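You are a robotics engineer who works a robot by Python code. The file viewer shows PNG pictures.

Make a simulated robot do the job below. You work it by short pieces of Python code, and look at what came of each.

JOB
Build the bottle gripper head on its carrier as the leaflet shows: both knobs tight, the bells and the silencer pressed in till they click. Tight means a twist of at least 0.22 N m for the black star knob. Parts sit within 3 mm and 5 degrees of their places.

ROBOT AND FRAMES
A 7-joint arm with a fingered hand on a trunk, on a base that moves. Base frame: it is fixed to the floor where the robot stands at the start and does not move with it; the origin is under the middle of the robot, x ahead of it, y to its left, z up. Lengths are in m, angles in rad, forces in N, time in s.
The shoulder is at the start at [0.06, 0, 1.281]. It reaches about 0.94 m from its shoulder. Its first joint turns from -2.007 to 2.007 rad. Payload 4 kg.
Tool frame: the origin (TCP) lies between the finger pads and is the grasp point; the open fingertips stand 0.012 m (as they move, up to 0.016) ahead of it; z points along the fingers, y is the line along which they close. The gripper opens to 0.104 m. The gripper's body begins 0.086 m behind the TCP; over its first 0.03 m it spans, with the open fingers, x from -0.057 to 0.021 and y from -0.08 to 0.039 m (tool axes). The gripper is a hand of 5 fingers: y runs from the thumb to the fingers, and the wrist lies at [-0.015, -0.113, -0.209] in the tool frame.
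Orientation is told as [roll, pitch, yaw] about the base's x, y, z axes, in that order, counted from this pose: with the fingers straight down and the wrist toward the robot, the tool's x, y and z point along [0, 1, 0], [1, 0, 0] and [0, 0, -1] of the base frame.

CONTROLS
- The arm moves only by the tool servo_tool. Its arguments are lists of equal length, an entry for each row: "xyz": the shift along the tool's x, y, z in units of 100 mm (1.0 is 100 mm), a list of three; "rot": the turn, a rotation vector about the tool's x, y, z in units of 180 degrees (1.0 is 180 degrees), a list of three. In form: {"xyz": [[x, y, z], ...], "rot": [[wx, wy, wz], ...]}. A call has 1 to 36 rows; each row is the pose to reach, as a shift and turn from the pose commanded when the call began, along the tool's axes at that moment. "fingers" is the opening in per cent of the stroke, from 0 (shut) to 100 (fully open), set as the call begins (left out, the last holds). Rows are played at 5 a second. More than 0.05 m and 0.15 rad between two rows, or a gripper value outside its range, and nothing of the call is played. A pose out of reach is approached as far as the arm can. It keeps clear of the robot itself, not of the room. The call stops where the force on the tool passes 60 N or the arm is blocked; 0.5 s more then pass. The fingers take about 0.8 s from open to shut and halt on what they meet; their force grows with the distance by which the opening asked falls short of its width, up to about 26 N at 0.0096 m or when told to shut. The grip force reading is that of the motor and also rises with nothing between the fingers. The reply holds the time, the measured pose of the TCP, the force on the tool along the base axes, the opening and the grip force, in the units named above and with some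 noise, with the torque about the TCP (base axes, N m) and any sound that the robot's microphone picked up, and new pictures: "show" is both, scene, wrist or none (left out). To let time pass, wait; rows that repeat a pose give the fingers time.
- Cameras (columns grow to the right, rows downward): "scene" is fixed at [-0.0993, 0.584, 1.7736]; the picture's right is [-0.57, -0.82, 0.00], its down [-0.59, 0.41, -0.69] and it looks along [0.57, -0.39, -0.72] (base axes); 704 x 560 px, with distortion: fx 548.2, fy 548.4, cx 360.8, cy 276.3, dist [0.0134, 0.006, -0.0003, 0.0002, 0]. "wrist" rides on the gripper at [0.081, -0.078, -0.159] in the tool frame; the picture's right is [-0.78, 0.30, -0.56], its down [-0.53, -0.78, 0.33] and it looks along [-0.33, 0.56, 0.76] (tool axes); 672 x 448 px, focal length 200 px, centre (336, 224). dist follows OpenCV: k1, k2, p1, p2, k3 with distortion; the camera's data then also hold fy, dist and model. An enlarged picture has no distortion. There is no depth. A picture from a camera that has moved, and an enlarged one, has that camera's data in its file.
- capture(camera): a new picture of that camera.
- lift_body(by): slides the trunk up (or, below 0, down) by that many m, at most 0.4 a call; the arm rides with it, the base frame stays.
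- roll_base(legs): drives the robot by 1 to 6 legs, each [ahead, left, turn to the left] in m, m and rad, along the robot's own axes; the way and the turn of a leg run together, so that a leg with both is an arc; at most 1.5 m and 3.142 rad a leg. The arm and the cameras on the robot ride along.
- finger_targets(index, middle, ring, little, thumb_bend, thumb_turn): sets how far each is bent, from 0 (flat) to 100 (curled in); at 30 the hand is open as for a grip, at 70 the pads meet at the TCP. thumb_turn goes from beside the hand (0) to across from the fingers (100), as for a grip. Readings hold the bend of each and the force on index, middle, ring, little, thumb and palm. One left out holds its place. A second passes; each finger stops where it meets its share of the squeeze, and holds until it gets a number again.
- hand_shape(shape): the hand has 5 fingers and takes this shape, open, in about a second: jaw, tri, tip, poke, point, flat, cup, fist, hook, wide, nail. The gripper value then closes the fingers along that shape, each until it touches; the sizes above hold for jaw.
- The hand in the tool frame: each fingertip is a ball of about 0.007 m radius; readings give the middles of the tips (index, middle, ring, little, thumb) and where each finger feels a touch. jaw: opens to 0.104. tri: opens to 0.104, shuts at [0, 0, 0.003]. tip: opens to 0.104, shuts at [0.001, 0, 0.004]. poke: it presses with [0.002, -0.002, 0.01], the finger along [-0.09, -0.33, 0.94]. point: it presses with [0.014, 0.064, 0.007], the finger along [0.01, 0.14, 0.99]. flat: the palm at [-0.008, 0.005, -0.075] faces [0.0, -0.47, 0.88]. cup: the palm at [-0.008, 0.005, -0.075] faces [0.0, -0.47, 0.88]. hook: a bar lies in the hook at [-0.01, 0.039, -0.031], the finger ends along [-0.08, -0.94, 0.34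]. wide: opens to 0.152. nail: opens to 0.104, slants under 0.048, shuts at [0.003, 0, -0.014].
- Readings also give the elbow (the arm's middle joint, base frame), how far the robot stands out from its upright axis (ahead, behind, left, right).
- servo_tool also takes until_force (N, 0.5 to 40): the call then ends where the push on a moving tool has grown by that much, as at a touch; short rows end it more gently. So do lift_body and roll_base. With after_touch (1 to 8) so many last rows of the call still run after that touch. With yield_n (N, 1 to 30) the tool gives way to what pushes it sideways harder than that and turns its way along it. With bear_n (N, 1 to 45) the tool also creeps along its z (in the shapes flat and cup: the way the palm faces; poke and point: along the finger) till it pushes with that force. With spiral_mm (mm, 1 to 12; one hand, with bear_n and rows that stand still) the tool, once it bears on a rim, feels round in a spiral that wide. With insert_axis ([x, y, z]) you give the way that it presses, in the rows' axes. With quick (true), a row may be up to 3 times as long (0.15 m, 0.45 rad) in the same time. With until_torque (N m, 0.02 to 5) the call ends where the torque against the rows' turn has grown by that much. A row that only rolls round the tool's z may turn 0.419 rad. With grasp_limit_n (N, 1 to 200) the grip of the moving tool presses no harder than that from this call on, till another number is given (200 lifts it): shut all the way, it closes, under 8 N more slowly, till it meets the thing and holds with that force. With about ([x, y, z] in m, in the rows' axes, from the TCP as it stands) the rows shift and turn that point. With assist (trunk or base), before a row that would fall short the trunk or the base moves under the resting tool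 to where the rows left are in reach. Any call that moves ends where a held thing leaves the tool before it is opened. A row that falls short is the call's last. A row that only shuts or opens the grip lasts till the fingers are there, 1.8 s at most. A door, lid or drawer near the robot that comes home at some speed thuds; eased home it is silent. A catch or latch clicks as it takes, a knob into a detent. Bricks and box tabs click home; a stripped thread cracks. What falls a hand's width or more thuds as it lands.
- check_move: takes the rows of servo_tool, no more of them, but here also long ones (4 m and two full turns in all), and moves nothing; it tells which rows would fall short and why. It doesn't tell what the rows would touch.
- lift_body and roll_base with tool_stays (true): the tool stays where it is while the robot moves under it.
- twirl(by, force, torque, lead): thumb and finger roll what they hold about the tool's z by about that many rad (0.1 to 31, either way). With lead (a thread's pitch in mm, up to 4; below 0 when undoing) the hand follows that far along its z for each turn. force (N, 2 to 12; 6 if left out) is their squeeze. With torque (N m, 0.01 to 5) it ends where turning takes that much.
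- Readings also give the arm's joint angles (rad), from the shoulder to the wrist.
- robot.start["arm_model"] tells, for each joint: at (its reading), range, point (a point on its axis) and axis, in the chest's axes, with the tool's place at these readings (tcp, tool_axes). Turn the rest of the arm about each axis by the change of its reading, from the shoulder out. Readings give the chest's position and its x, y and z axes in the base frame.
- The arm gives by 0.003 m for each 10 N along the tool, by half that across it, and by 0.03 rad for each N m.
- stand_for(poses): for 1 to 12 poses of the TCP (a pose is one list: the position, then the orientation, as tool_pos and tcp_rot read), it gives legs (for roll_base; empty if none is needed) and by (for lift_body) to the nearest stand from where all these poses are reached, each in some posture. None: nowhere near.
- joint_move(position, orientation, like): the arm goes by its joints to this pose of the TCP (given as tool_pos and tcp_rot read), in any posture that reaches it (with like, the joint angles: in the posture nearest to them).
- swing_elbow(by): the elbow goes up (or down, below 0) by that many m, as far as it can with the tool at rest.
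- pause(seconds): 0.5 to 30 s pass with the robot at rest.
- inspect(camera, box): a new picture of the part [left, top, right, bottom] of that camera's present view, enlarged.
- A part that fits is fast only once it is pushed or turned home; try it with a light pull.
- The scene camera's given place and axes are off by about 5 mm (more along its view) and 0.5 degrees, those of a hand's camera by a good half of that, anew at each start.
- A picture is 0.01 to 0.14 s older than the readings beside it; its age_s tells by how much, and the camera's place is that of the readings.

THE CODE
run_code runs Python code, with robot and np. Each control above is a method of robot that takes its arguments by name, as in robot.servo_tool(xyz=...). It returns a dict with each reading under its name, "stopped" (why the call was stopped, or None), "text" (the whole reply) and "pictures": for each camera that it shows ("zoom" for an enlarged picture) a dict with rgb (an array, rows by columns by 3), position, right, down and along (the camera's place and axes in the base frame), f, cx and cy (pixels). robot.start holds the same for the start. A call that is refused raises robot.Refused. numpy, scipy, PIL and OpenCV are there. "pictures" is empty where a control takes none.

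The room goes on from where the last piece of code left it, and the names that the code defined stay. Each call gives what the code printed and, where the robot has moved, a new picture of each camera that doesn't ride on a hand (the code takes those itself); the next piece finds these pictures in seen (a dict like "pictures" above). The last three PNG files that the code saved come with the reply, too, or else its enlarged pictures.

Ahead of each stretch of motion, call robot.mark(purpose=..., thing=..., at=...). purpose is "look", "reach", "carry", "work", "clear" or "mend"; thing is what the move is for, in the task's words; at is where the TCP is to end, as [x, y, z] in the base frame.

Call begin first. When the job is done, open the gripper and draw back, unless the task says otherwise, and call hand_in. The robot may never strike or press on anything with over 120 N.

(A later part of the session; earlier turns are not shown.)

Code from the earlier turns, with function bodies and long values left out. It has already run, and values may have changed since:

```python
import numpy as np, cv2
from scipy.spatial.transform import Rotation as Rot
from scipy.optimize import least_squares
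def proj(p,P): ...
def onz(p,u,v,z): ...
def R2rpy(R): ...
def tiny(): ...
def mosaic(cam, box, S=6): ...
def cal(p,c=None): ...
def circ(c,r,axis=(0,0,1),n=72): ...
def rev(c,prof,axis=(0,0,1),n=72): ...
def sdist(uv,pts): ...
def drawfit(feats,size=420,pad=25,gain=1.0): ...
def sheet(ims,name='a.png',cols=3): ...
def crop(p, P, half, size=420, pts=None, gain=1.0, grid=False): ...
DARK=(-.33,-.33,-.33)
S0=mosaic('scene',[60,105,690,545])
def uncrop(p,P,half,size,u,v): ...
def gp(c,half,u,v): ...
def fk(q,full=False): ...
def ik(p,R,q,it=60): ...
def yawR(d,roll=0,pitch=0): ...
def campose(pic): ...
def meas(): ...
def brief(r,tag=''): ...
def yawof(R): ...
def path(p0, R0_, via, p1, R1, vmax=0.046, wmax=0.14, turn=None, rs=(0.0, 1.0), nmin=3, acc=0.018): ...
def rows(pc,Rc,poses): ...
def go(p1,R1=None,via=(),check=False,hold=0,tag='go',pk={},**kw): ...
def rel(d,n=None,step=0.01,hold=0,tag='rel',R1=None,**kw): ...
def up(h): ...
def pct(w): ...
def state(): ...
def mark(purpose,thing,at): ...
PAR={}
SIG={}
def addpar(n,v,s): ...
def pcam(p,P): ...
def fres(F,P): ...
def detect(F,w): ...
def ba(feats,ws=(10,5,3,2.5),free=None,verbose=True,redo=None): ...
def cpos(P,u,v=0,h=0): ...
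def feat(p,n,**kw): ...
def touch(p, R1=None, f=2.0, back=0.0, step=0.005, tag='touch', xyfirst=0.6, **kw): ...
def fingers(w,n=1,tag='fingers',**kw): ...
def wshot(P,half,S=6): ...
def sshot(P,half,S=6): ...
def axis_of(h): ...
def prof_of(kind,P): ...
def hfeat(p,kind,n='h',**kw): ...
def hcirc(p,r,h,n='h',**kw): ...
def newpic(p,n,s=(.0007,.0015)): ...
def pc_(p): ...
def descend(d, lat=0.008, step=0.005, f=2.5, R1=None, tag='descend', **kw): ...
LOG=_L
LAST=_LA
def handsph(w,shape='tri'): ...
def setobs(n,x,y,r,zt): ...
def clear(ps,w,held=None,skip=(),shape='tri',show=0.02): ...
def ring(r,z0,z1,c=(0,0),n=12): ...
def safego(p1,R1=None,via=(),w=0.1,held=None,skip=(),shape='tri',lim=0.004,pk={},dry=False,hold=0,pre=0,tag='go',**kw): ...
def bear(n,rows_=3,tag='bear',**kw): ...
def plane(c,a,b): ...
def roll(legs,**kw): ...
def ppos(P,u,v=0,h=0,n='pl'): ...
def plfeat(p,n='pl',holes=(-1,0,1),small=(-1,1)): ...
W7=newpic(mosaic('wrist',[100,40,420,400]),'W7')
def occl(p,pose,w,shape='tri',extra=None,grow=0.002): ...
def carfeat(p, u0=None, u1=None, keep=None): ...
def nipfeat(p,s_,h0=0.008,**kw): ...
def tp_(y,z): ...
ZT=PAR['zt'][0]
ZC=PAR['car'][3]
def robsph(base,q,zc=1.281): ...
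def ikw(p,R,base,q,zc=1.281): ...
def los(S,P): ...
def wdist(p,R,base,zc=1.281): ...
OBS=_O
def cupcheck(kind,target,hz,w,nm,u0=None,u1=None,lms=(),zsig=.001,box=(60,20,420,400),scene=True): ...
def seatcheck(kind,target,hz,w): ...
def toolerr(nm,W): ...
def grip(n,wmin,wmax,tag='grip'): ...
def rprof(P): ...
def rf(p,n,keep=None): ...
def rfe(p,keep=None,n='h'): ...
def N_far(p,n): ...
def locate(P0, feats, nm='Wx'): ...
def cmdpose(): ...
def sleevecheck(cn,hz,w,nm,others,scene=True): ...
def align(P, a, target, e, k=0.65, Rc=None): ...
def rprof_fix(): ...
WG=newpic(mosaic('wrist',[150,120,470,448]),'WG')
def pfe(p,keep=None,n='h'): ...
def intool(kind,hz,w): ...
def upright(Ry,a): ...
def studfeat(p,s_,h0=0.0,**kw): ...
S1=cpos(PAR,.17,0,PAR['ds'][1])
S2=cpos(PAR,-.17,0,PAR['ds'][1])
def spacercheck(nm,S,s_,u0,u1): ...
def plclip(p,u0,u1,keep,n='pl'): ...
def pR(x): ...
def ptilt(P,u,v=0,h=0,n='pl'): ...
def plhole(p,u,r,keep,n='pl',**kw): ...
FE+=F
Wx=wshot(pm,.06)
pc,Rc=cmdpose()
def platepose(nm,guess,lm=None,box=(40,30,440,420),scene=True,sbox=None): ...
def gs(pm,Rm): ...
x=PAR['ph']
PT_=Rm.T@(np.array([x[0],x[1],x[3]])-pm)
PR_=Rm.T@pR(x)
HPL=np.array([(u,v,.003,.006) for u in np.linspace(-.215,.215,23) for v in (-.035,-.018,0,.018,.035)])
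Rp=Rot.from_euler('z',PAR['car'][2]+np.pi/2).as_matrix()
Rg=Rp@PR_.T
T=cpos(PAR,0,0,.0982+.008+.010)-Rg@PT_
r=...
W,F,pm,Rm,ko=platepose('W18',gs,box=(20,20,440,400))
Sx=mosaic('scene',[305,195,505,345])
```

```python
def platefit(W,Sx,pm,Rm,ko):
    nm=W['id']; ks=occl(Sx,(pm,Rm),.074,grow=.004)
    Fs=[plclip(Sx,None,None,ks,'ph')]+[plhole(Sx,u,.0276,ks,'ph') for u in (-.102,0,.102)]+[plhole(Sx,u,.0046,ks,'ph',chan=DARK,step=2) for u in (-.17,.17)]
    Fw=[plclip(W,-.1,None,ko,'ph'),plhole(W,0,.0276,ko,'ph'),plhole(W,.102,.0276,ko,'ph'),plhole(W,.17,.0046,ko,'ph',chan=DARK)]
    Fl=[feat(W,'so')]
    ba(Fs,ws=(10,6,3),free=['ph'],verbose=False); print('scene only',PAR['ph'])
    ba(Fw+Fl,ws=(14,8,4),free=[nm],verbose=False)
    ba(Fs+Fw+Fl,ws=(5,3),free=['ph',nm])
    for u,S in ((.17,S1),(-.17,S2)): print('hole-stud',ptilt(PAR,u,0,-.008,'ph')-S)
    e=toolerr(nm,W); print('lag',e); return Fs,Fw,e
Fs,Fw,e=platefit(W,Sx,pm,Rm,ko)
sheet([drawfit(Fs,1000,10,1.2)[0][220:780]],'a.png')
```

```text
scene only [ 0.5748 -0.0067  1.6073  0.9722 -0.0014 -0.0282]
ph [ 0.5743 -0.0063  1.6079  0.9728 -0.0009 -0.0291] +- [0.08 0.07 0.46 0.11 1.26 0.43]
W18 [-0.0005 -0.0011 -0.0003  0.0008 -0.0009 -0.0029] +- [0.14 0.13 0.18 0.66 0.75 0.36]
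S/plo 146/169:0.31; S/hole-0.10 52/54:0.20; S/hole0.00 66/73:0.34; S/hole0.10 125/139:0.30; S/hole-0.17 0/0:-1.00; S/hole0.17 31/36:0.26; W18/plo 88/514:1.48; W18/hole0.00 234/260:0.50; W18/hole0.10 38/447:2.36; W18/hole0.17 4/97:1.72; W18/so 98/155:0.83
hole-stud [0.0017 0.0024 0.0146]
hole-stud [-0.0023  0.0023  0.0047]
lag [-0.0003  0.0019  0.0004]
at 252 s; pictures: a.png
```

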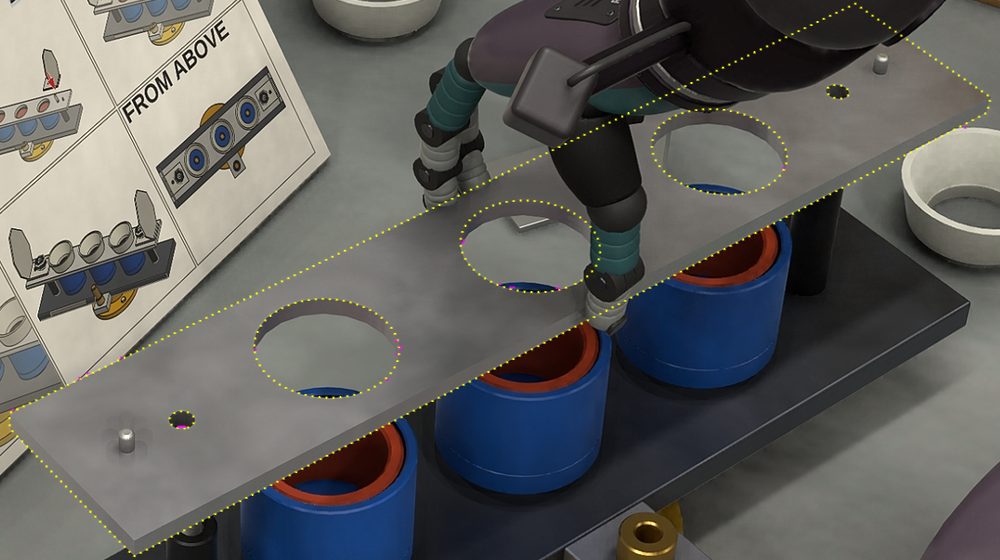

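```python
def platecorr(x,e,k=.6,extra_pitch=0.0,h=None):
    pc,Rc=LOG[-1][3:5]; Rt=Rp@Rot.from_euler('y',extra_pitch).as_matrix(); Q=Rt@pR(x).T
    c=np.array([x[0],x[1],x[3]]); off=c-(pc+e); tg=cpos(PAR,0,0,0); d=tg-(pc+e+Q@off)+k*e
    return d,Q@Rc
x=PAR['ph'].copy(); x[2]=(1.6073+1.6164)/2
d,R1=platecorr(x,e,extra_pitch=.006); print(d,np.degrees(R2rpy(R1)))
r=rel([d[0],d[1],-.003],n=4,R1=R1,hold=3)
W,F,pm,Rm,ko=platepose('W19',gs,box=(20,20,440,400))
Sx=mosaic('scene',[305,195,505,345])
Fs,Fw,e=platefit(W,Sx,pm,Rm,ko); tiny()
```

```text
[ 0.0001 -0.001  -0.1156] [-1.4894 -0.1554  3.5275]
rel stop=  t=253.5 pos=[0.5745, -0.0084, 0.969] rot=[-0.023, 0.001, 0.064] force=[-0.2, 0.5, -5.2] torque=[-0.03, 0.02, -0.03] width=0.0739 grip=25.6 {'mean force': [0.19, -0.26, -5.95]}
cmd [ 0.5738 -0.0091  0.9694] [-1.48 -0.16  3.52] meas [ 0.5729 -0.0086  0.9705] [-1.44 -0.08  3.59] q [0.831, 1.176, 0.915, 2.243, 0.606, -0.827, -1.288]
ph [ 0.5739 -0.0092  1.6334  0.9705  0.0053  0.0059] +- [0.05 0.03 0.31 0.08 1.11 0.45]
W19/plo 390/521:0.24; W19/hole0.00 212/259:0.36; W19/hole0.10 290/451:0.82
scene only [ 0.5747 -0.0089  1.6338  0.969   0.0035  0.0056]
ph [ 0.5743 -0.0085  1.6345  0.9696  0.0055  0.0047] +- [0.08 0.07 0.45 0.11 1.2  0.46]
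W19 [-0.0008 -0.0002  0.0007  0.0008 -0.0005 -0.0005] +- [0.15 0.13 0.18 0.65 0.79 0.33]
S/plo 155/168:0.16; S/hole-0.10 50/52:0.21; S/hole0.00 56/64:0.37; S/hole0.10 129/139:0.36; S/hole-0.17 0/0:-1.00; S/hole0.17 30/36:0.25; W19/plo 359/522:0.43; W19/hole0.00 209/259:0.42; W19/hole0.10 295/451:0.82; W19/hole0.17 46/99:0.90; W19/so 104/158:0.76
hole-stud [-0.0029 -0.0002  0.0056]
hole-stud [0.0021 0.0001 0.0072]
lag [-0.0006  0.0012  0.0001]
at 254 s; pictures: scene, t.png
```

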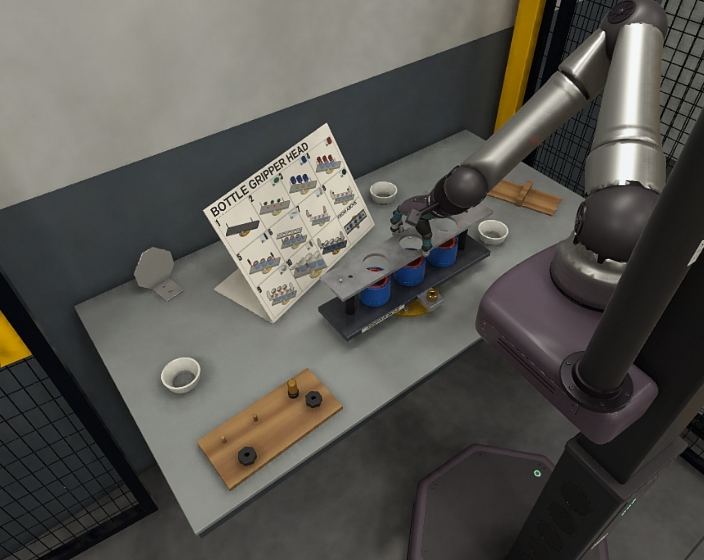

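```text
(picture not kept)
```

```python
x=PAR['ph'].copy(); x[2]=1.6337; x[4]=0.003
d,R1=platecorr(x,e,k=.6); print(d,np.degrees(R2rpy(R1)))
r=rel([d[0],d[1],-.003],n=4,R1=R1,hold=2)
W,F,pm,Rm,ko=platepose('W20',gs,box=(20,20,440,400))
Sx=mosaic('scene',[305,195,505,345])
Fs,Fw,e=platefit(W,Sx,pm,Rm,ko); tiny()
```

```text
[ 0.      0.0007 -0.1126] [-1.216  -0.3284  2.7127]
rel stop=  t=255.0 pos=[0.5729, -0.0091, 0.9663] rot=[-0.021, -0.006, 0.048] force=[0.3, -0.5, -6.6] torque=[0.03, 0.03, 0.01] width=0.0739 grip=26.1 {'mean force': [0.08, 0.21, -5.95]}
cmd [ 0.5738 -0.0083  0.9664] [-1.23 -0.32  2.72] meas [ 0.5734 -0.0083  0.9676] [-1.25 -0.5   2.79] q [0.827, 1.194, 0.911, 2.244, 0.586, -0.852, -1.265]
ph [ 0.5744 -0.0089  1.6198  0.9676 -0.002   0.0137] +- [0.05 0.03 0.31 0.08 1.09 0.45]
W20/plo 391/515:0.22; W20/hole0.00 215/260:0.38; W20/hole0.10 289/448:0.86
scene only [ 0.5744 -0.0083  1.6174  0.966  -0.0028  0.0194]
ph [ 0.574  -0.0078  1.6192  0.9666 -0.0018  0.0172] +- [0.08 0.06 0.47 0.11 1.13 0.48]
W20 [-0.002  -0.0001  0.0004 -0.0009  0.0023 -0.0014] +- [0.14 0.13 0.18 0.67 0.77 0.33]
S/plo 157/171:0.21; S/hole-0.10 49/52:0.35; S/hole0.00 60/64:0.30; S/hole0.10 139/140:0.31; S/hole-0.17 0/0:-1.00; S/hole0.17 30/36:0.25; W20/plo 392/515:0.23; W20/hole0.00 218/260:0.39; W20/hole0.10 277/448:0.89; W20/hole0.17 40/98:1.25; W20/so 117/160:0.70
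hole-stud [-0.0005  0.0005  0.0005]
hole-stud [-0.0007  0.0005  0.0064]
lag [-0.0007  0.001   0.0001]
at 255 s; pictures: scene, t.png
```

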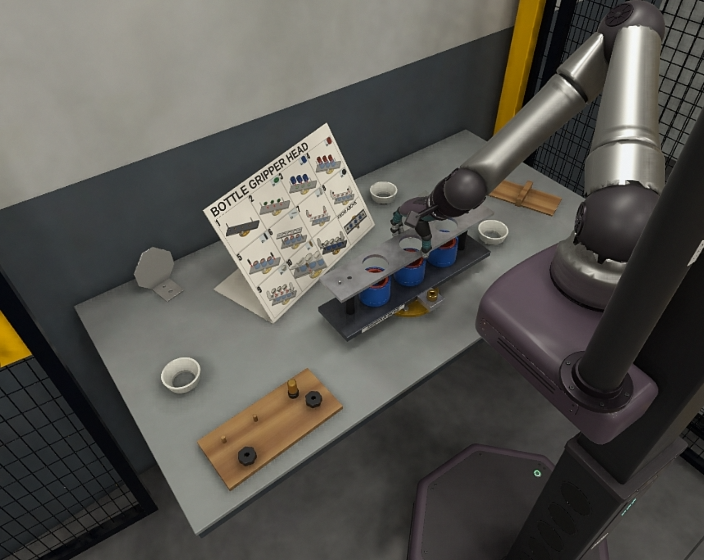

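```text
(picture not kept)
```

```python
pc,Rc=LOG[-1][3:5]; R1=Rp@Rot.from_euler('y',-.006).as_matrix()@Rp.T@Rc
r=descend([.0004,0,-.016],lat=.003,step=.002,f=3,R1=R1)
pm,Rm=state()
Sx=mosaic('scene',[305,195,505,345])
sheet([crop(Sx,S1,.04,400,gain=1.4),crop(Sx,S2,.04,400,gain=1.4),crop(Sx,pm-[0,0,.02],.23,400,gain=1.4)],'a.png')
```

```text
descend stop=  t=257.4 pos=[0.5743, -0.0093, 0.9492] rot=[-0.021, -0.008, 0.048] force=[0.5, 0.1, -5.7] torque=[0.02, -0.02, 0.01] width=0.0739 grip=25.9 
cmd [ 0.5743 -0.0084  0.9503] [-0.89 -0.32  2.72] meas [ 0.5744 -0.0084  0.9512] [-1.19 -0.55  2.69] q [0.815, 1.243, 0.88, 2.224, 0.534, -0.866, -1.25]
at 257 s; pictures: scene, a.png
```

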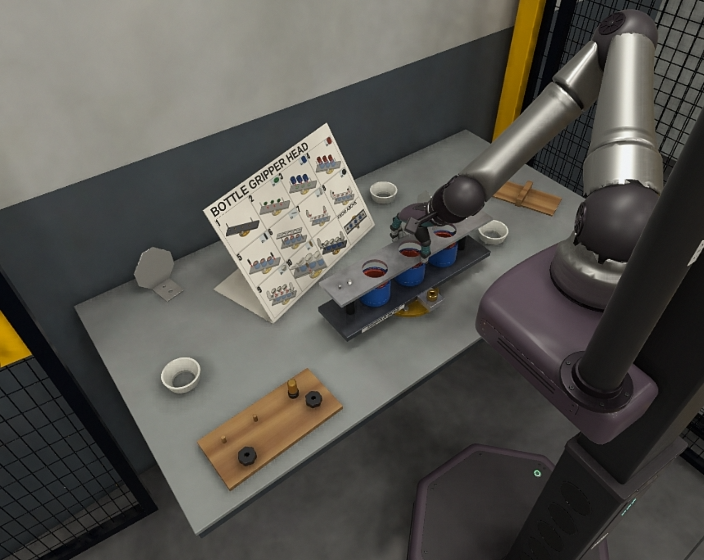

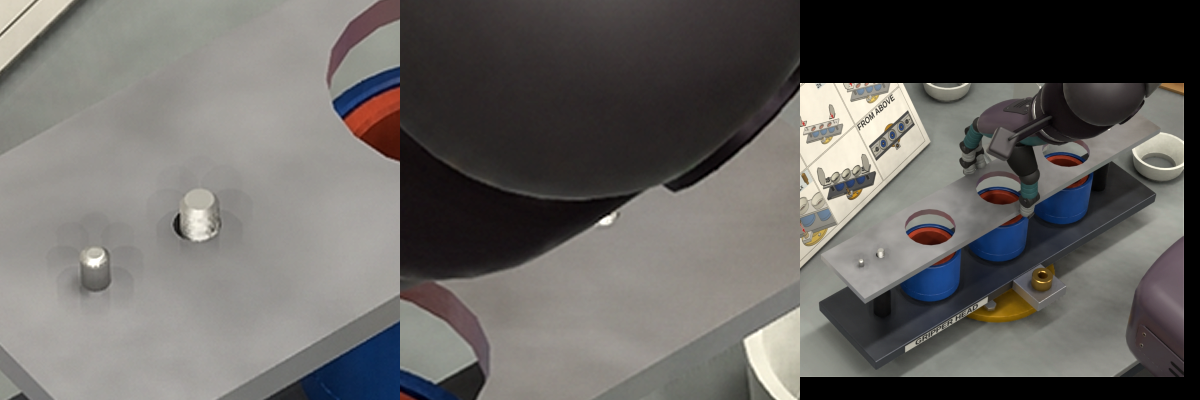

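```python
r=descend([0,0,-.026],lat=.004,step=.004,f=5)
pm,Rm=state()
assert abs(pm[2]-.928)<.003
mark('clear','plate',pm)
fingers(0.10)
W=newpic(mosaic('wrist',(20,20,440,400)),'W21'); Sx=mosaic('scene',[305,195,505,345]); ko=occl(W,(pm,Rm),.10)
addpar('ph',[*cpos(PAR,0)[:2],PAR['car'][2]+np.pi/2,ZC+.072,0,0],[.01,.01,.05,.01,.05,.05])
Fs,Fw,e=platefit(W,Sx,pm,Rm,ko)
# guide model: origin at the stud hole, on the underside; u toward the upright
addpar('dG',[.0275,.041,.025,.003,.025,.0047,.0037,.003,.05,.034,.074,.0145,.114],[.003,.003,.001,.0005,.001,.0005,.0005,.0005,.002,.002,.002,.002,.002])
def gR(x): return Rot.from_euler('xyz',[x[4],x[5],x[3]]).as_matrix()
def gpt(P,n,u,v,h): x=P[n]; return x[:3]+gR(x)@[u,v,h]
def gfeats(p,n,keep=None,foot=True,upr=True):
    D=lambda P:P['dG']; L=[]
    def inside(f):
        def k_(Pp,N):
            m=sdist(proj(pcam(p,PAR),f(PAR)),Pp)>4
            return m if keep is None else m&keep(Pp,N)
        return k_
    ff=lambda P:np.array([gpt(P,n,u,b*D(P)[2],h) for u in (-D(P)[0],D(P)[1]+D(P)[7]) for b in (1,-1) for h in (0,D(P)[3])])
    fu=lambda P:np.array([gpt(P,n,u,b*v,h) for u in (D(P)[1],D(P)[1]+D(P)[7]) for b in (1,-1) for v,h in ((D(P)[2],D(P)[3]),(D(P)[8],D(P)[9]),(D(P)[8],D(P)[10]),(D(P)[11],D(P)[12]))])
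    if foot: L.append(dict(p=p,nm='foot',dep=[n,'dG'],f=ff,chan=None,thr=2,keep=inside(fu),step=4))
    if upr: L.append(dict(p=p,nm='upr',dep=[n,'dG'],f=fu,chan=None,thr=2,keep=inside(ff),step=5))
    L.append(dict(p=p,nm='h1',dep=[n,'dG'],f=lambda P:circ(gpt(P,n,0,0,D(P)[3]),D(P)[5],gR(P[n])[:,2]),chan=DARK,thr=1.5,keep=keep,step=2))
    L.append(dict(p=p,nm='h2',dep=[n,'dG'],f=lambda P:circ(gpt(P,n,D(P)[4],0,D(P)[3]),D(P)[6],gR(P[n])[:,2]),chan=DARK,thr=1.5,keep=keep,step=2))
    return L
cS=cal(S0)
hR=onz(cS,*gp((718*3,660),150,197,484),ZT+.003); hL=onz(cS,*gp((585,1014),200,409,455),ZT+.003)
addpar('GR',[*hR[:2],ZT,np.radians(-100.5),0,0],[.01,.01,.0002,.1,.001,.001]); addpar('GL',[*hL[:2],ZT,np.radians(14.8),0,0],[.01,.01,.0002,.1,.001,.001])
FG=gfeats(S0,'GR')+gfeats(S0,'GL')+gfeats(W7,'GR')+gfeats(WG,'GL',occl(WG,campose(WG),.076,grow=.003))
ba(FG,ws=(10,6,4,3),free=['GR','GL','dG','WG'])
sheet(drawfit(FG[:4],400,15,1.2)+drawfit(FG[4:8],400,15,1.2)+drawfit(FG[8:12],400,15,1.2)+drawfit(FG[12:],400,15,1.2),'a.png',cols=4)
```

```text
descend stop= stopped in row 8: the force on the tool changed by as much as was asked; the commanded pos t=259.9 pos=[0.5747, -0.008, 0.9282] rot=[-0.019, -0.006, 0.047] force=[0.0, 0.0, -2.6] torque=[0.03, 0.01, -0.01] width=0.0739 grip=26.3 
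cmd [ 0.5743 -0.0084  0.928 ] [-0.88 -0.33  2.72] meas [ 0.5746 -0.0071  0.9304] [-1.11 -0.51  2.7 ] q [0.799, 1.304, 0.838, 2.192, 0.469, -0.881, -1.227]
fingers stop=  t=261.4 pos=[0.5748, -0.0085, 0.9279] rot=[-0.015, -0.002, 0.047] force=[-0.7, -0.6, -0.2] torque=[-0.02, -0.04, 0.01] width=0.1011 grip=0.0 {'mean force': [0.16, -0.14, -0.7]}
   tips [[0.0081, 0.0531, 0.0049], [-0.0085, 0.0572, 0.0039], [-0.0248, -0.006, -0.0568], [-0.0363, -0.0087, -0.0636], [0.0, -0.0581, 0.0021]] [0.1, 0.0, 0.1, 0.1, 0.0, 0.1]
scene only [ 0.5749 -0.0081  1.621   0.9291 -0.0018  0.0006]
ph [ 0.5751 -0.0084  1.6209  0.9289 -0.003   0.001 ] +- [0.06 0.05 0.49 0.1  1.23 0.55]
W21 [-0.0001 -0.0003  0.0008 -0.0014  0.0001 -0.0003] +- [0.15 0.15 0.15 0.77 0.88 0.34]
S/plo 150/165:0.20; S/hole-0.10 47/47:0.22; S/hole0.00 61/61:0.18; S/hole0.10 137/137:0.28; S/hole-0.17 0/0:-1.00; S/hole0.17 24/35:0.43; W21/plo 392/554:0.27; W21/hole0.00 222/272:0.46; W21/hole0.10 275/452:0.88; W21/hole0.17 45/99:1.09; W21/so 150/185:0.52
hole-stud [ 0.0003  0.0001 -0.0345]
hole-stud [ 0.0008  0.0001 -0.0341]
lag [-0.0002  0.0001  0.0006]
GR [ 0.7484 -0.1591  0.8034 -1.7584  0.0007 -0.    ] +- [0.09 0.1  0.14 1.23 0.88 0.87]
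GL [ 0.9056  0.4584  0.8019  0.2653 -0.0003 -0.0001] +- [0.21 0.05 0.19 1.41 0.87 0.9 ]
dG [0.0248 0.0404 0.0247 0.0008 0.0252 0.0049 0.0038 0.0027 0.0501 0.0324 0.0725 0.0157 0.1106] +- [0.09 0.08 0.04 0.09 0.04 0.02 0.02 0.15 0.08 0.23 0.21 0.16 0.15]
WG [ 0.0001 -0.0001  0.0023  0.0022 -0.0004  0.0013] +- [0.35 0.34 0.43 1.23 1.18 1.18]
S/foot 36/86:1.44; S/upr 74/98:0.60; S/h1 29/29:0.59; S/h2 22/22:0.52; S/foot 76/91:0.21; S/upr 97/127:0.23; S/h1 34/34:0.24; S/h2 26/26:0.12; W7/foot 138/167:0.18; W7/upr 177/206:0.46; W7/h1 56/56:0.38; W7/h2 40/40:0.23; WG/foot 178/263:0.35; WG/upr 28/28:0.10; WG/h1 88/89:0.32; WG/h2 61/61:0.30
at 261 s; pictures: scene, a.png
```

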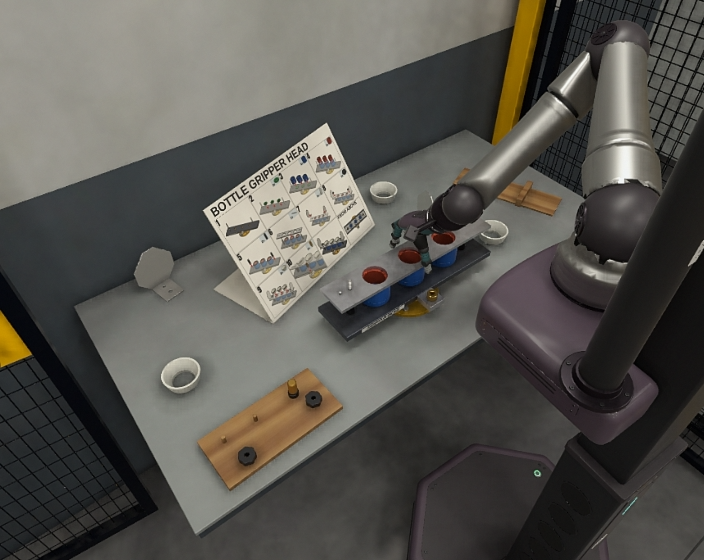

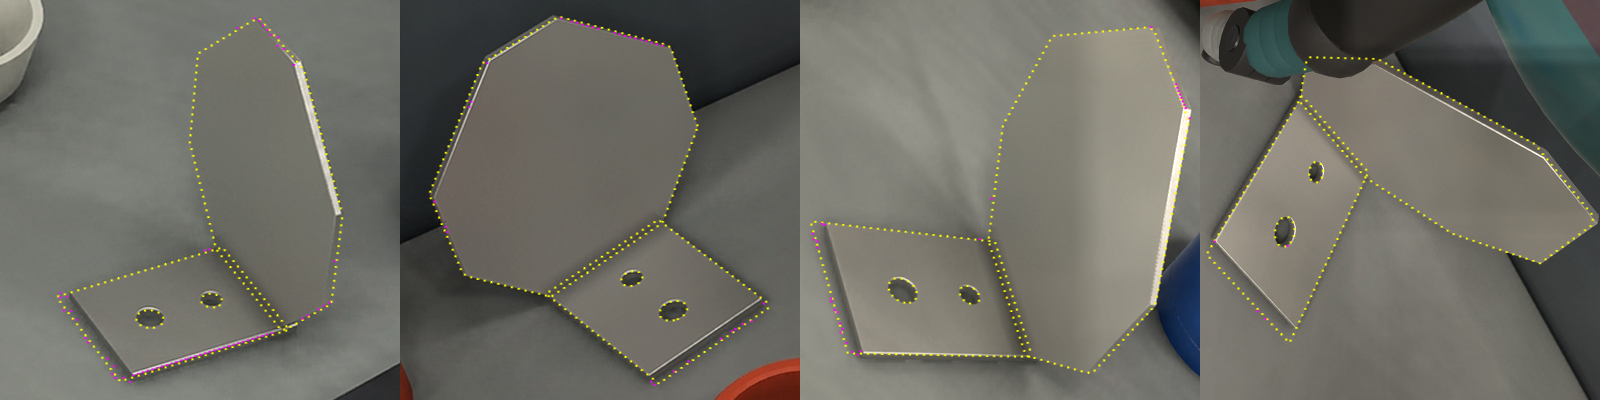

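```python
addpar('dG',[.0205,.0405,.025,.003,.0252,.0049,.0038,.003,.05,.034,.074,.0155,.113],[.002,.002,.001,.0001,.001,.0005,.0005,.0003,.002,.002,.002,.002,.002])
def gfeats(p,n,keep=None,foot=True,upr=True):
    D=lambda P:P['dG']; L=[]
    def outside(f):
        def k_(Pp,N):
            m=sdist(proj(pcam(p,PAR),f(PAR)),Pp)>4
            return m if keep is None else m&keep(Pp,N)
        return k_
    ff=lambda P:np.array([gpt(P,n,u,b*D(P)[2],D(P)[3]) for u in (-D(P)[0],D(P)[1]) for b in (1,-1)])
    fu=lambda P:np.array([gpt(P,n,u,b*v,h) for u in (D(P)[1],D(P)[1]+D(P)[7]) for b in (1,-1) for v,h in ((D(P)[2],D(P)[3]),(D(P)[8],D(P)[9]),(D(P)[8],D(P)[10]),(D(P)[11],D(P)[12]))])
    if foot: L.append(dict(p=p,nm='foot',dep=[n,'dG'],f=ff,chan=None,thr=2,keep=outside(fu),step=4))
    if upr: L.append(dict(p=p,nm='upr',dep=[n,'dG'],f=fu,chan=None,thr=2,keep=outside(ff),step=5))
    L.append(dict(p=p,nm='h1',dep=[n,'dG'],f=lambda P:circ(gpt(P,n,0,0,D(P)[3]),D(P)[5],gR(P[n])[:,2]),chan=DARK,thr=1.5,keep=outside(fu),step=2))
    L.append(dict(p=p,nm='h2',dep=[n,'dG'],f=lambda P:circ(gpt(P,n,D(P)[4],0,D(P)[3]),D(P)[6],gR(P[n])[:,2]),chan=DARK,thr=1.5,keep=outside(fu),step=2))
    return L
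addpar('GR',[*hR[:2],ZT,np.radians(-100.7),0,0],[.01,.01,.0002,.1,.001,.001]); addpar('GL',[*hL[:2],ZT,np.radians(15.2),0,0],[.01,.01,.0002,.1,.001,.001]); PAR['WG'][:]=0
FG=gfeats(S0,'GR')+gfeats(S0,'GL')+gfeats(W7,'GR')+gfeats(WG,'GL',occl(WG,campose(WG),.076,grow=.003))
ba(FG,ws=(6,4,3),free=['GR','GL','dG','WG'])
# dowel pins on the plate
PAR['pl2']=PAR['ph'].copy(); SIG['pl2']=SIG['ph']
addpar('dpin',[.195,.003,.008],[.002,.0005,.003])
pinf=lambda p,s_,n='pl2',**kw: dict(p=p,nm='pin',dep=['dpin',n],f=lambda P:rev(ptilt(P,s_*P['dpin'][0],0,0,n),[(P['dpin'][1],0),(P['dpin'][1],P['dpin'][2]-.001),(P['dpin'][1]-.001,P['dpin'][2])]),chan=None,thr=2,step=2,**kw)
Fp=[pinf(W,1),pinf(Sx,1),pinf(Sx,-1)]; ba(Fp,ws=(8,5,3),free=['dpin'])
sheet(drawfit(FG[4:8],400,15,1.2)+drawfit(FG[8:12],400,15,1.2)+drawfit(FG[12:],400,15,1.2)+drawfit(Fp[:1],400,15,1.0),'a.png',cols=4)
```

```text
GR [ 0.7474 -0.1582  0.8024 -1.7579 -0.0002 -0.0005] +- [0.08 0.09 0.13 1.12 0.86 0.83]
GL [ 0.9033  0.4588  0.8018  0.2635 -0.0001  0.    ] +- [0.22 0.05 0.19 1.33 0.86 0.87]
dG [0.0199 0.0402 0.0249 0.0032 0.025  0.0049 0.0038 0.0027 0.0499 0.0347 0.0745 0.0155 0.1125] +- [0.04 0.07 0.03 0.09 0.04 0.02 0.02 0.13 0.08 0.22 0.19 0.14 0.15]
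WG [-0.0005  0.0002  0.0007  0.0005 -0.0004  0.0007] +- [0.34 0.32 0.39 1.19 1.16 1.15]
S/foot 81/81:0.11; S/upr 83/99:0.27; S/h1 28/28:0.37; S/h2 22/22:0.39; S/foot 87/87:0.10; S/upr 112/127:0.21; S/h1 34/34:0.13; S/h2 26/26:0.20; W7/foot 155/155:0.26; W7/upr 186/207:0.19; W7/h1 56/56:0.12; W7/h2 40/40:0.13; WG/foot 244/244:0.18; WG/upr 27/27:0.09; WG/h1 86/89:0.18; WG/h2 61/61:0.18
dpin [0.1951 0.0029 0.0075] +- [0.02 0.01 0.05]
W21/pin 134/165:0.55; S/pin 30/35:0.17; S/pin 1/32:1.84
at 261 s; pictures: a.png
```

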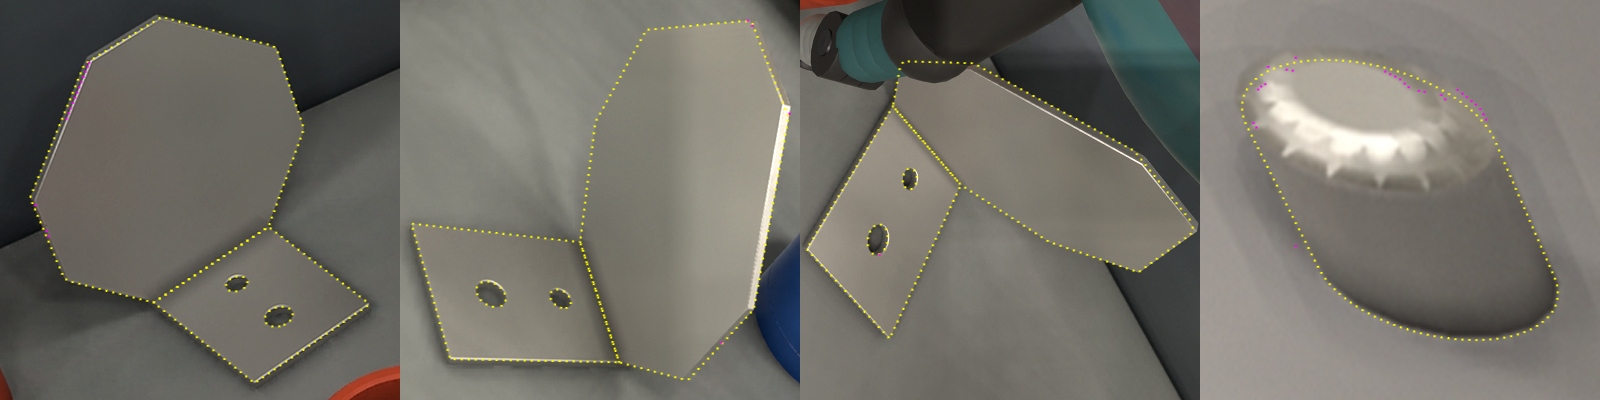

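```python
for i in range(5): OBS.pop('GR%d'%i)
for i,u in enumerate(np.linspace(-.18,.18,10)): setobs('pl%d'%i,*cpos(PAR,u)[:2],.04,ZC+.072)
for n in ('c1','c2','c3','sp1','sp2','n1','n2','n3'): OBS.pop(n,None)
def setguide(tag,x):
    for i,v in enumerate(np.linspace(-.047,.047,17)):
        P=x[:3]+gR(x)@[.0417,v,0]; setobs('%s%d'%(tag,i),P[0],P[1],.003,x[2]+min(.113,.113-(abs(v)-.0155)*1.1))
for i in range(5): OBS.pop('GL%d'%i)
setguide('GR',PAR['GR']); setguide('GL',PAR['GL'])
HG=.095
Rg=yawR(np.degrees(PAR['GR'][3])); T=gpt(PAR,'GR',.0417,0,HG)
mark('reach','end guide',T)
r=safego(T+[0,0,.035],Rg,via=[up(.085),[0.68,-0.14,1.02],T+[0,0,.08]],w=.10,skip=['pl%d'%i for i in range(10)],pk=dict(acc=0.012,rs=(.15,.95)),tail=(.008,2),fingers=None) if False else None
pc,Rc=cmdpose()
ps=path(pc,Rc,[pc+[0,0,.075],np.array([0.68,-0.14,1.01]),T+[0,0,.08]],T+[0,0,.043],Rg,acc=.012,rs=(.15,.95)); print(len(ps),clear(ps[3:],.10),clear(ps[:4],.10))
r=safego(T+[0,0,.035],Rg,via=[up(.075),[0.68,-0.14,1.01],T+[0,0,.08]],w=.10,pk=dict(acc=0.012,rs=(.15,.95)),tail=(.008,2),lim=0.002)
pm,Rm=state()
W=newpic(wshot(gpt(PAR,'GR',.02,0,.05),.09),'Wx'); ko=occl(W,(pm,Rm),.10,grow=.002)
F=gfeats(W,'GR',ko); ba(F,ws=(14,8,4,3),free=['Wx']); e=toolerr('Wx',W); print('lag',e)
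sheet(drawfit(F,500,15,1.1),'a.png')
```

```text
19 {} {'pl4': (0.01, 0, 5), 'pl5': (0.01, 0, 0)}
21 rows; clearance {'pl4': (0.01, 0, 5), 'pl5': (0.01, 0, 0)} | every row is in reach
go stop=  t=266.0 pos=[0.7401, -0.1991, 0.9332] rot=[-0.006, -0.001, -1.755] force=[-1.0, 0.2, -0.1] torque=[0.01, -0.02, 0.01] width=0.0973 grip=0.2 
   elbow [0.4742, -0.2077, 1.3302] q [0.511, 1.435, 0.853, 1.134, 1.541, -1.435, -0.782]
cmd [ 0.7396 -0.1991  0.9324] [  -0.01   -0.01 -100.73] meas [ 0.7397 -0.1968  0.9337] [  -0.31   -0.03 -100.65] q [0.511, 1.435, 0.853, 1.134, 1.541, -1.435, -0.782]
Wx [ 0.     -0.0005 -0.0001  0.0013  0.0015 -0.0005] +- [0.25 0.16 0.23 0.67 0.94 0.7 ]
Wx/foot 183/199:0.51; Wx/upr 137/185:0.41; Wx/h1 64/71:0.62; Wx/h2 51/51:0.36
lag [0.0002 0.0016 0.0017]
at 266 s; pictures: scene, a.png
```

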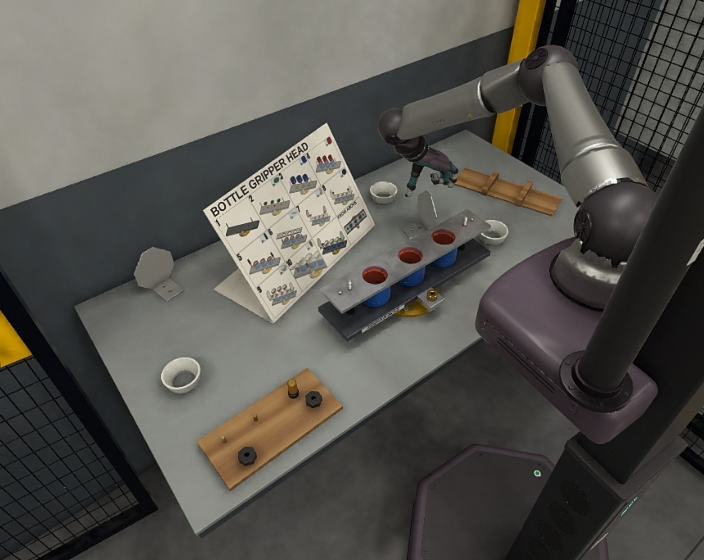

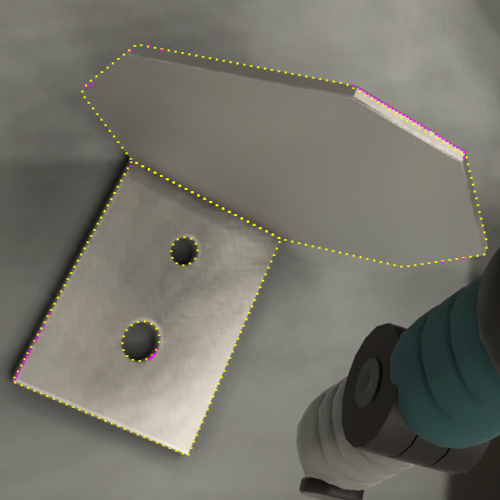

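```python
r=descend([0,-.0008,-.036],lat=.01,step=.007,f=None,fingers=pct(.022))
grip(22,-.002,.008)
def guidehand(nm,t0=None):
    pm,Rm=state()
    if t0 is None: c=pm+Rm@[0,-.0417,HG]; g0=[*c,np.arctan2(Rm[1,1],Rm[0,1]),0,0]
    else:
        e_=Rot.from_matrix(Rm@t0[1]).as_euler('xyz'); g0=[*(pm+Rm@t0[0]),e_[2],e_[0],e_[1]]
    W=newpic(wshot(np.array(g0[:3])+[0,0,.035]+Rm@[0,.015,0],.095),nm); ko=occl(W,(pm,Rm),.003,grow=.002)
    addpar('G',g0,[.01,.01,.003,.1,.1,.1]); F=gfeats(W,'G',ko); ba(F,ws=(20,12,6,3),free=['G'])
    x=PAR['G']; t=(Rm.T@(x[:3]-pm),Rm.T@gR(x)); print('in tool',t[0],t[1][:,2]); return W,F,t,ko
W,F,tG,ko=guidehand('Wx')
sheet(drawfit(F,450,15,1.1),'a.png')
```

```text
descend stop=  t=267.9 pos=[0.7392, -0.1992, 0.8959] rot=[-0.006, 0.001, -1.755] force=[-1.1, 0.5, 0.0] torque=[0.04, 0.02, 0.02] width=0.0221 grip=0.0 
grip stop=  t=269.5 pos=[0.7392, -0.199, 0.8954] rot=[-0.006, -0.001, -1.755] force=[-0.1, 0.3, -0.1] torque=[-0.04, -0.07, 0.0] width=0.0002 grip=21.6 {'mean force': [0.0, -0.25, 0.1]}
   tips [[0.0078, 0.0049, 0.0037], [-0.0125, 0.0048, 0.0034], [-0.0252, -0.0069, -0.0604], [-0.036, -0.0078, -0.066], [-0.0009, -0.0068, 0.0027]] [10.5, 8.8, 0.0, 0.0, 19.2, 0.1]
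   touch [[0.0082, 0.0011, 0.0034], [-0.0117, -0.0001, 0.0032], None, None, [0.0001, -0.0017, 0.0031]]
cmd [ 0.7397 -0.1998  0.8964] [  -0.02   -0.   -100.73] meas [ 0.7392 -0.1975  0.8958] [  -0.35    0.03 -100.67] q [0.497, 1.518, 0.843, 1.082, 1.492, -1.405, -0.768]
G [ 0.7478 -0.1561  0.8019 -1.7738 -0.0002  0.0052] +- [0.07 0.03 0.18 0.86 2.   1.05]
Wx/foot 175/222:0.23; Wx/upr 94/113:0.12; Wx/h1 77/79:0.38; Wx/h2 56/56:0.19
in tool [ 0.0014 -0.0423  0.0938] [-0.0061  0.0046 -1.    ]
at 270 s; pictures: scene, a.png
```

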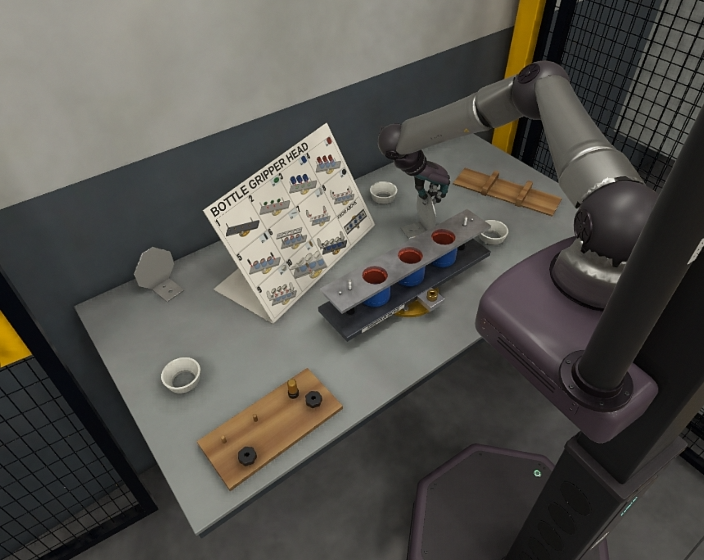

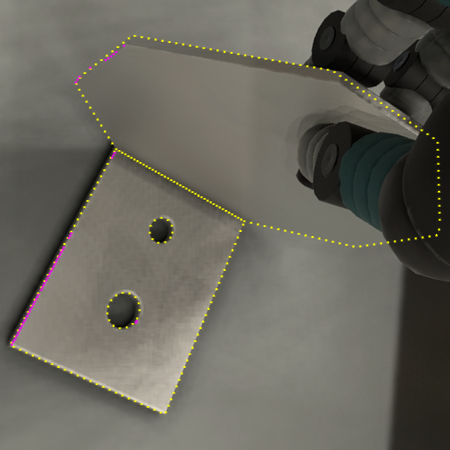

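```python
for i in range(17): OBS.pop('GR%d'%i)
HGD=np.array([(v,-.0417+u,.092,.004) for u in np.linspace(-.017,.04,6) for v in np.linspace(-.022,.022,5)]+[(v,0,z,.004) for v,z in ((.047,.06),(-.047,.06),(.047,.02),(-.047,.02),(.035,.076),(-.035,.076))])
def gtarget(s_):
    S=cpos(PAR,s_*.17); pin=ptilt(PAR,s_*.1951,0,0,'pl2'); v=pin-S; print('pin from stud',v[:2],np.hypot(*v[:2]))
    return np.r_[(S[:2]+pin[:2]-.025*v[:2]/np.hypot(*v[:2]))/2,ZC+.072],np.arctan2(v[1],v[0])
G2,a2=gtarget(-1); Rgd=Rot.from_euler('z',a2).as_matrix(); Rg=Rgd@tG[1].T; T=G2-Rg@tG[0]; print(T,np.degrees(R2rpy(Rg)))
mark('carry','end guide',T)
r=safego(T+[0,0,.0262+.008],Rg,via=[up(.17),T+[0.03,0,.075]],w=.003,held=HGD,pk=dict(acc=0.008,vmax=.035),tail=(.009,3),hold=1,lim=.003)
def guidecheck(nm,S,s_,Gt,at,u0,u1):
    W,F,t,ko=guidehand(nm,tG); pm,Rm=campose(W)
    c=pcam(W,PAR); hullG=proj(c,np.vstack([f['f'](PAR) for f in F[:2]]))
    kk=lambda P,N:ko(P,N)&(sdist(hullG,P)>5)
    L=[plclip(W,u0,u1,kk,'pl2'),plhole(W,s_*.102,.0276,kk,'pl2'),studfeat(W,s_,.072,keep=kk,chan=None,thr=3)]
    Sx=sshot(PAR['G'][:3]+[0,0,.03],.09); Fs=gfeats(Sx,'G',occl(Sx,(pm,Rm),.003,grow=.003))
    ba(L,ws=(14,8,4,3),free=[nm]); ba(F,ws=(10,5,3),free=['G'],verbose=False); x=PAR['G'].copy(); print('wrist only',x[:3]-Gt,x[3]-at,x[4:])
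    ba(F+Fs,ws=(5,3),free=['G']); x2=PAR['G']; print('both',x2[:3]-Gt,x2[3]-at,x2[4:]); e=toolerr(nm,W); print('lag',e)
    sheet(drawfit(F+L[1:],600,15,1.0)+drawfit(Fs,600,40,1.3),'a.png'); return x,x2.copy(),e
x,x2,e=guidecheck('W22',S2,-1,G2,a2,None,-.04)
```

```text
pin from stud [ 0.002  -0.0249] 0.02502114004714976
[ 0.5861 -0.22    1.0229] [ -0.3475  -0.2632 -84.4004]
18 rows; clearance {'s2': (0.005, 16, 44)} | every row is in reach
go stop=  t=273.8 pos=[0.5865, -0.2199, 1.0567] rot=[-0.006, -0.003, -1.469] force=[0.2, -0.4, -3.6] torque=[-0.02, -0.04, -0.03] width=0.0002 grip=21.9 
   elbow [0.3391, -0.2703, 1.4798] q [0.958, 0.969, 1.012, 1.946, 1.487, -1.325, -0.782]
cmd [ 0.5862 -0.2201  1.0572] [ -0.33  -0.26 -84.38] meas [ 0.5879 -0.219   1.0576] [ -0.28  -0.24 -84.32] q [0.958, 0.969, 1.012, 1.946, 1.487, -1.325, -0.782]
G [ 0.582  -0.1777  0.9574 -1.5431 -0.0591  0.0312] +- [0.09 0.07 0.29 1.84 2.85 1.5 ]
W22/foot 46/216:1.72; W22/upr 10/118:0.62; W22/h1 8/78:1.08; W22/h2 24/55:1.14
in tool [-0.0013 -0.0421  0.1001] [ 0.0518  0.0396 -0.9979]
W22 [ 0.      0.0011  0.0013  0.0004  0.001  -0.0004] +- [0.37 0.31 0.27 1.13 1.14 0.96]
W22/plo 86/161:0.08; W22/hole-0.10 214/353:0.32; W22/stud 0/0:-1.00
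wrist only [-0.0018  0.0006  0.0278] -0.06586582727977741 [-0.0799  0.0247]
G [ 0.5813 -0.1774  0.958  -1.5439 -0.0599  0.0242] +- [0.04 0.03 0.07 1.35 1.98 1.26]
W22/foot 60/218:1.71; W22/upr 8/119:1.58; W22/h1 7/79:1.57; W22/h2 27/55:0.98; S/foot 23/87:1.57; S/upr 2/99:1.67; S/h1 2/32:1.18; S/h2 4/24:0.58
both [-0.0016  0.0009  0.0291] -0.053956933445659105 [-0.0599  0.0242]
lag [ 0.0005  0.001  -0.0007]
at 274 s; pictures: scene, a.png
```

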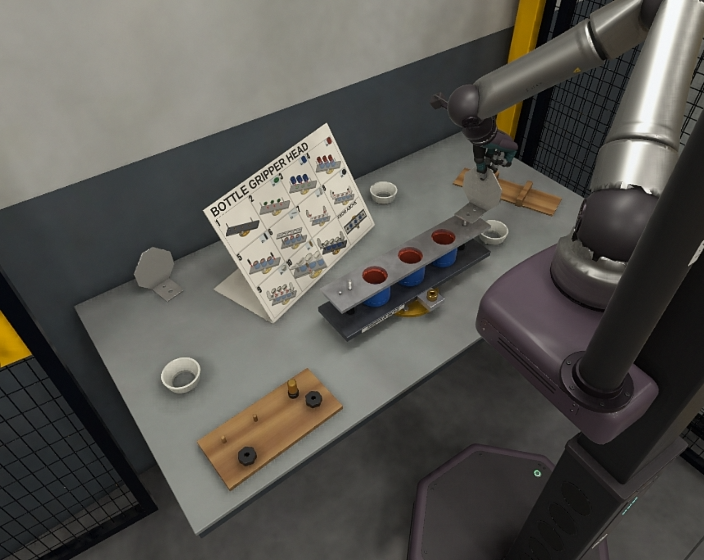

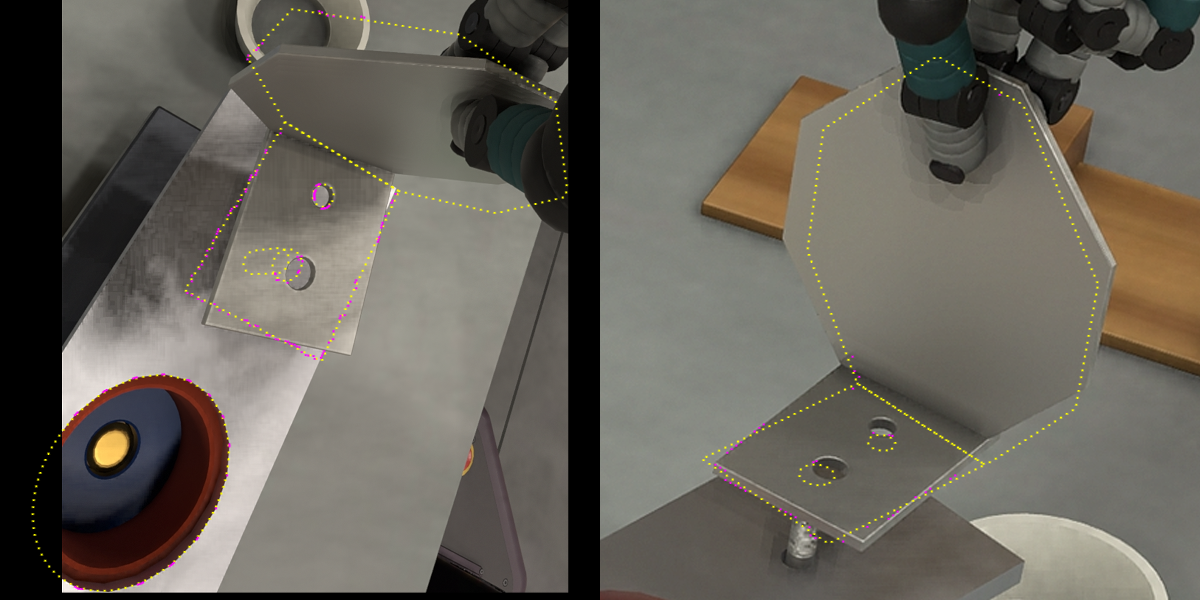

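```python
print(LAST['r']['fingertips'],LAST['r'].get('touch'),LAST['r']['finger forces'])
pm,Rm=state()
Cc=G2+[0.002,-.01,.06]
W=wshot(Cc,.10); W['id']='W22'; Sx=sshot(Cc,.10)
sheet([crop(W,Cc,.085,650,gain=1.1),crop(Sx,Cc+[0,0,.02],.085,650,gain=1.4)],'a.png')
```

```text
[[0.0079, 0.0032, 0.0041], [-0.0072, 0.0058, 0.0051], [-0.0252, -0.0031, -0.0645], [-0.0371, -0.0063, -0.0706], [-0.0025, -0.0072, 0.0032]] [[0.0067, -0.0011, 0.004], [-0.0081, 0.0007, 0.0045], None, None, [-0.0019, -0.003, 0.0033]] [8.4, 11.1, 0.1, 0.1, 19.4, 0.0]
cmd [ 0.5862 -0.2201  1.0572] [ -0.33  -0.26 -84.38] meas [ 0.5879 -0.219   1.0576] [ -0.28  -0.24 -84.32] q [0.958, 0.969, 1.012, 1.946, 1.487, -1.325, -0.782]
at 274 s; pictures: scene, a.png
```

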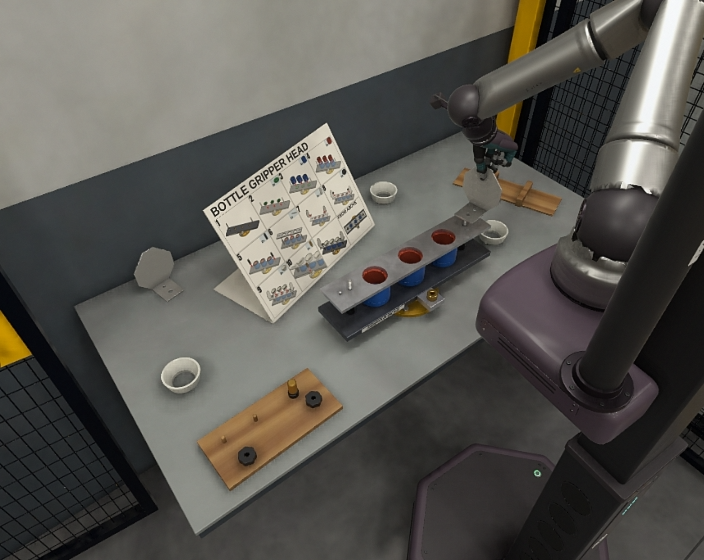

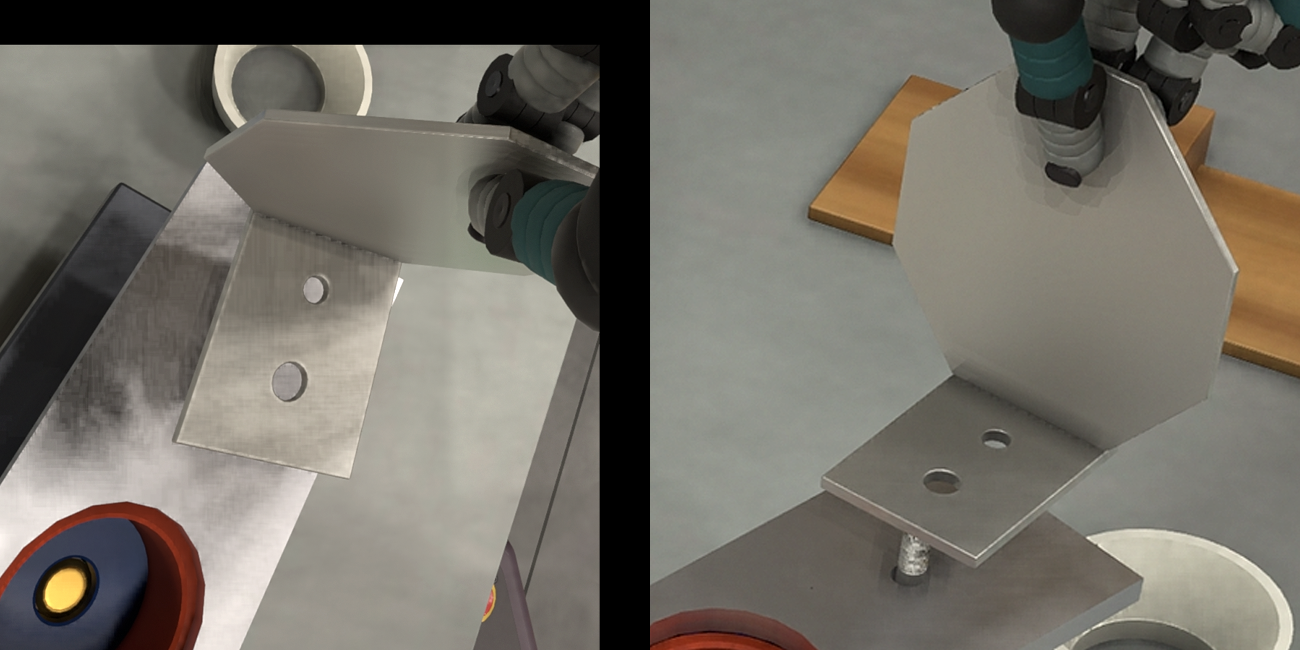

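```python
def pnpG(obs):
    def res(x):
        P=dict(PAR);P['G']=x;return np.concatenate([proj(pcam(p,PAR),gpt(P,'G',*m))[0]-uv for p,m,uv in obs])
    s=least_squares(res,PAR['G']); print('pnp',s.x,abs(s.fun).max()); return s.x
h=.0032
ow=[((-.0199,.0249,h),(179,441)),((-.0199,-.0249,h),(350,477)),((0,0,h),(289,382)),((.025,0,h),(316,290)),((.0402,.0249,h),(255,212)),((.0402,-.0249,h),(401,263))]
os_=[((-.0199,.0249,h),(172,480)),((-.0199,-.0249,h),(326,557)),((0,0,h),(291,480)),((.025,0,h),(346,438)),((.0402,.0249,h),(304,375)),((.0402,-.0249,h),(455,452)),((.0402,-.0499,.0745),(584,273)),((.0402,.0499,.0745),(261,121))]
obs=[(W,m,uncrop(W,Cc,.085,650,*uv)) for m,uv in ow]+[(Sx,m,uncrop(Sx,Cc+[0,0,.02],.085,650,*uv)) for m,uv in os_]
x=pnpG(obs); addpar('G',x,[.01,.01,.01,.1,.1,.1])
ko=occl(W,(pm,Rm),.003,grow=.002); F=gfeats(W,'G',ko); Fs=gfeats(Sx,'G',occl(Sx,(pm,Rm),.003,grow=.003))
hullG=proj(pcam(W,PAR),np.vstack([f['f'](PAR) for f in F[:2]])); kk=lambda P,N:ko(P,N)&(sdist(hullG,P)>5)
L=[plclip(W,None,-.04,kk,'pl2'),plhole(W,-.102,.0276,kk,'pl2')]
ba(F+Fs+L,ws=(8,5,3),free=['G','W22']); x=PAR['G']; print(x[:3]-G2,np.degrees([x[3]-a2,x[4],x[5]])); e=toolerr('W22',W); print('lag',e)
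pt,Rt=campose(cal(W,PAR['W22'])); print('in tool',Rt.T@(x[:3]-pt),Rt.T@gR(x))
sheet(drawfit(F,500,15,1.0)+drawfit(Fs,500,40,1.3),'a.png')
```

```text
pnp [ 0.5772 -0.1768  0.9629 -1.3233  0.0152  0.0212] 6.753764847464538
G [ 0.5772 -0.1772  0.9629 -1.3224  0.0194  0.009 ] +- [0.05 0.06 0.07 1.07 1.49 1.14]
W22 [ 0.0015  0.0001  0.001  -0.002  -0.0004  0.0034] +- [0.26 0.3  0.22 1.05 0.93 0.77]
W22/foot 151/220:0.30; W22/upr 102/112:0.21; W22/h1 31/78:1.70; W22/h2 30/56:1.05; S/foot 57/84:0.59; S/upr 34/102:1.81; S/h1 33/33:0.61; S/h2 7/25:1.89; W22/plo 105/159:0.47; W22/hole-0.10 164/351:1.09
[-0.0057  0.0011  0.034 ] [9.5957 1.1093 0.5174]
lag [0.0002 0.0005 0.0003]
in tool [-0.0048 -0.0434  0.0944] [[ 0.1523  0.9881 -0.021 ]
 [ 0.9883 -0.1519  0.0156]
 [ 0.0122 -0.0231 -0.9997]]
at 274 s; pictures: a.png
```

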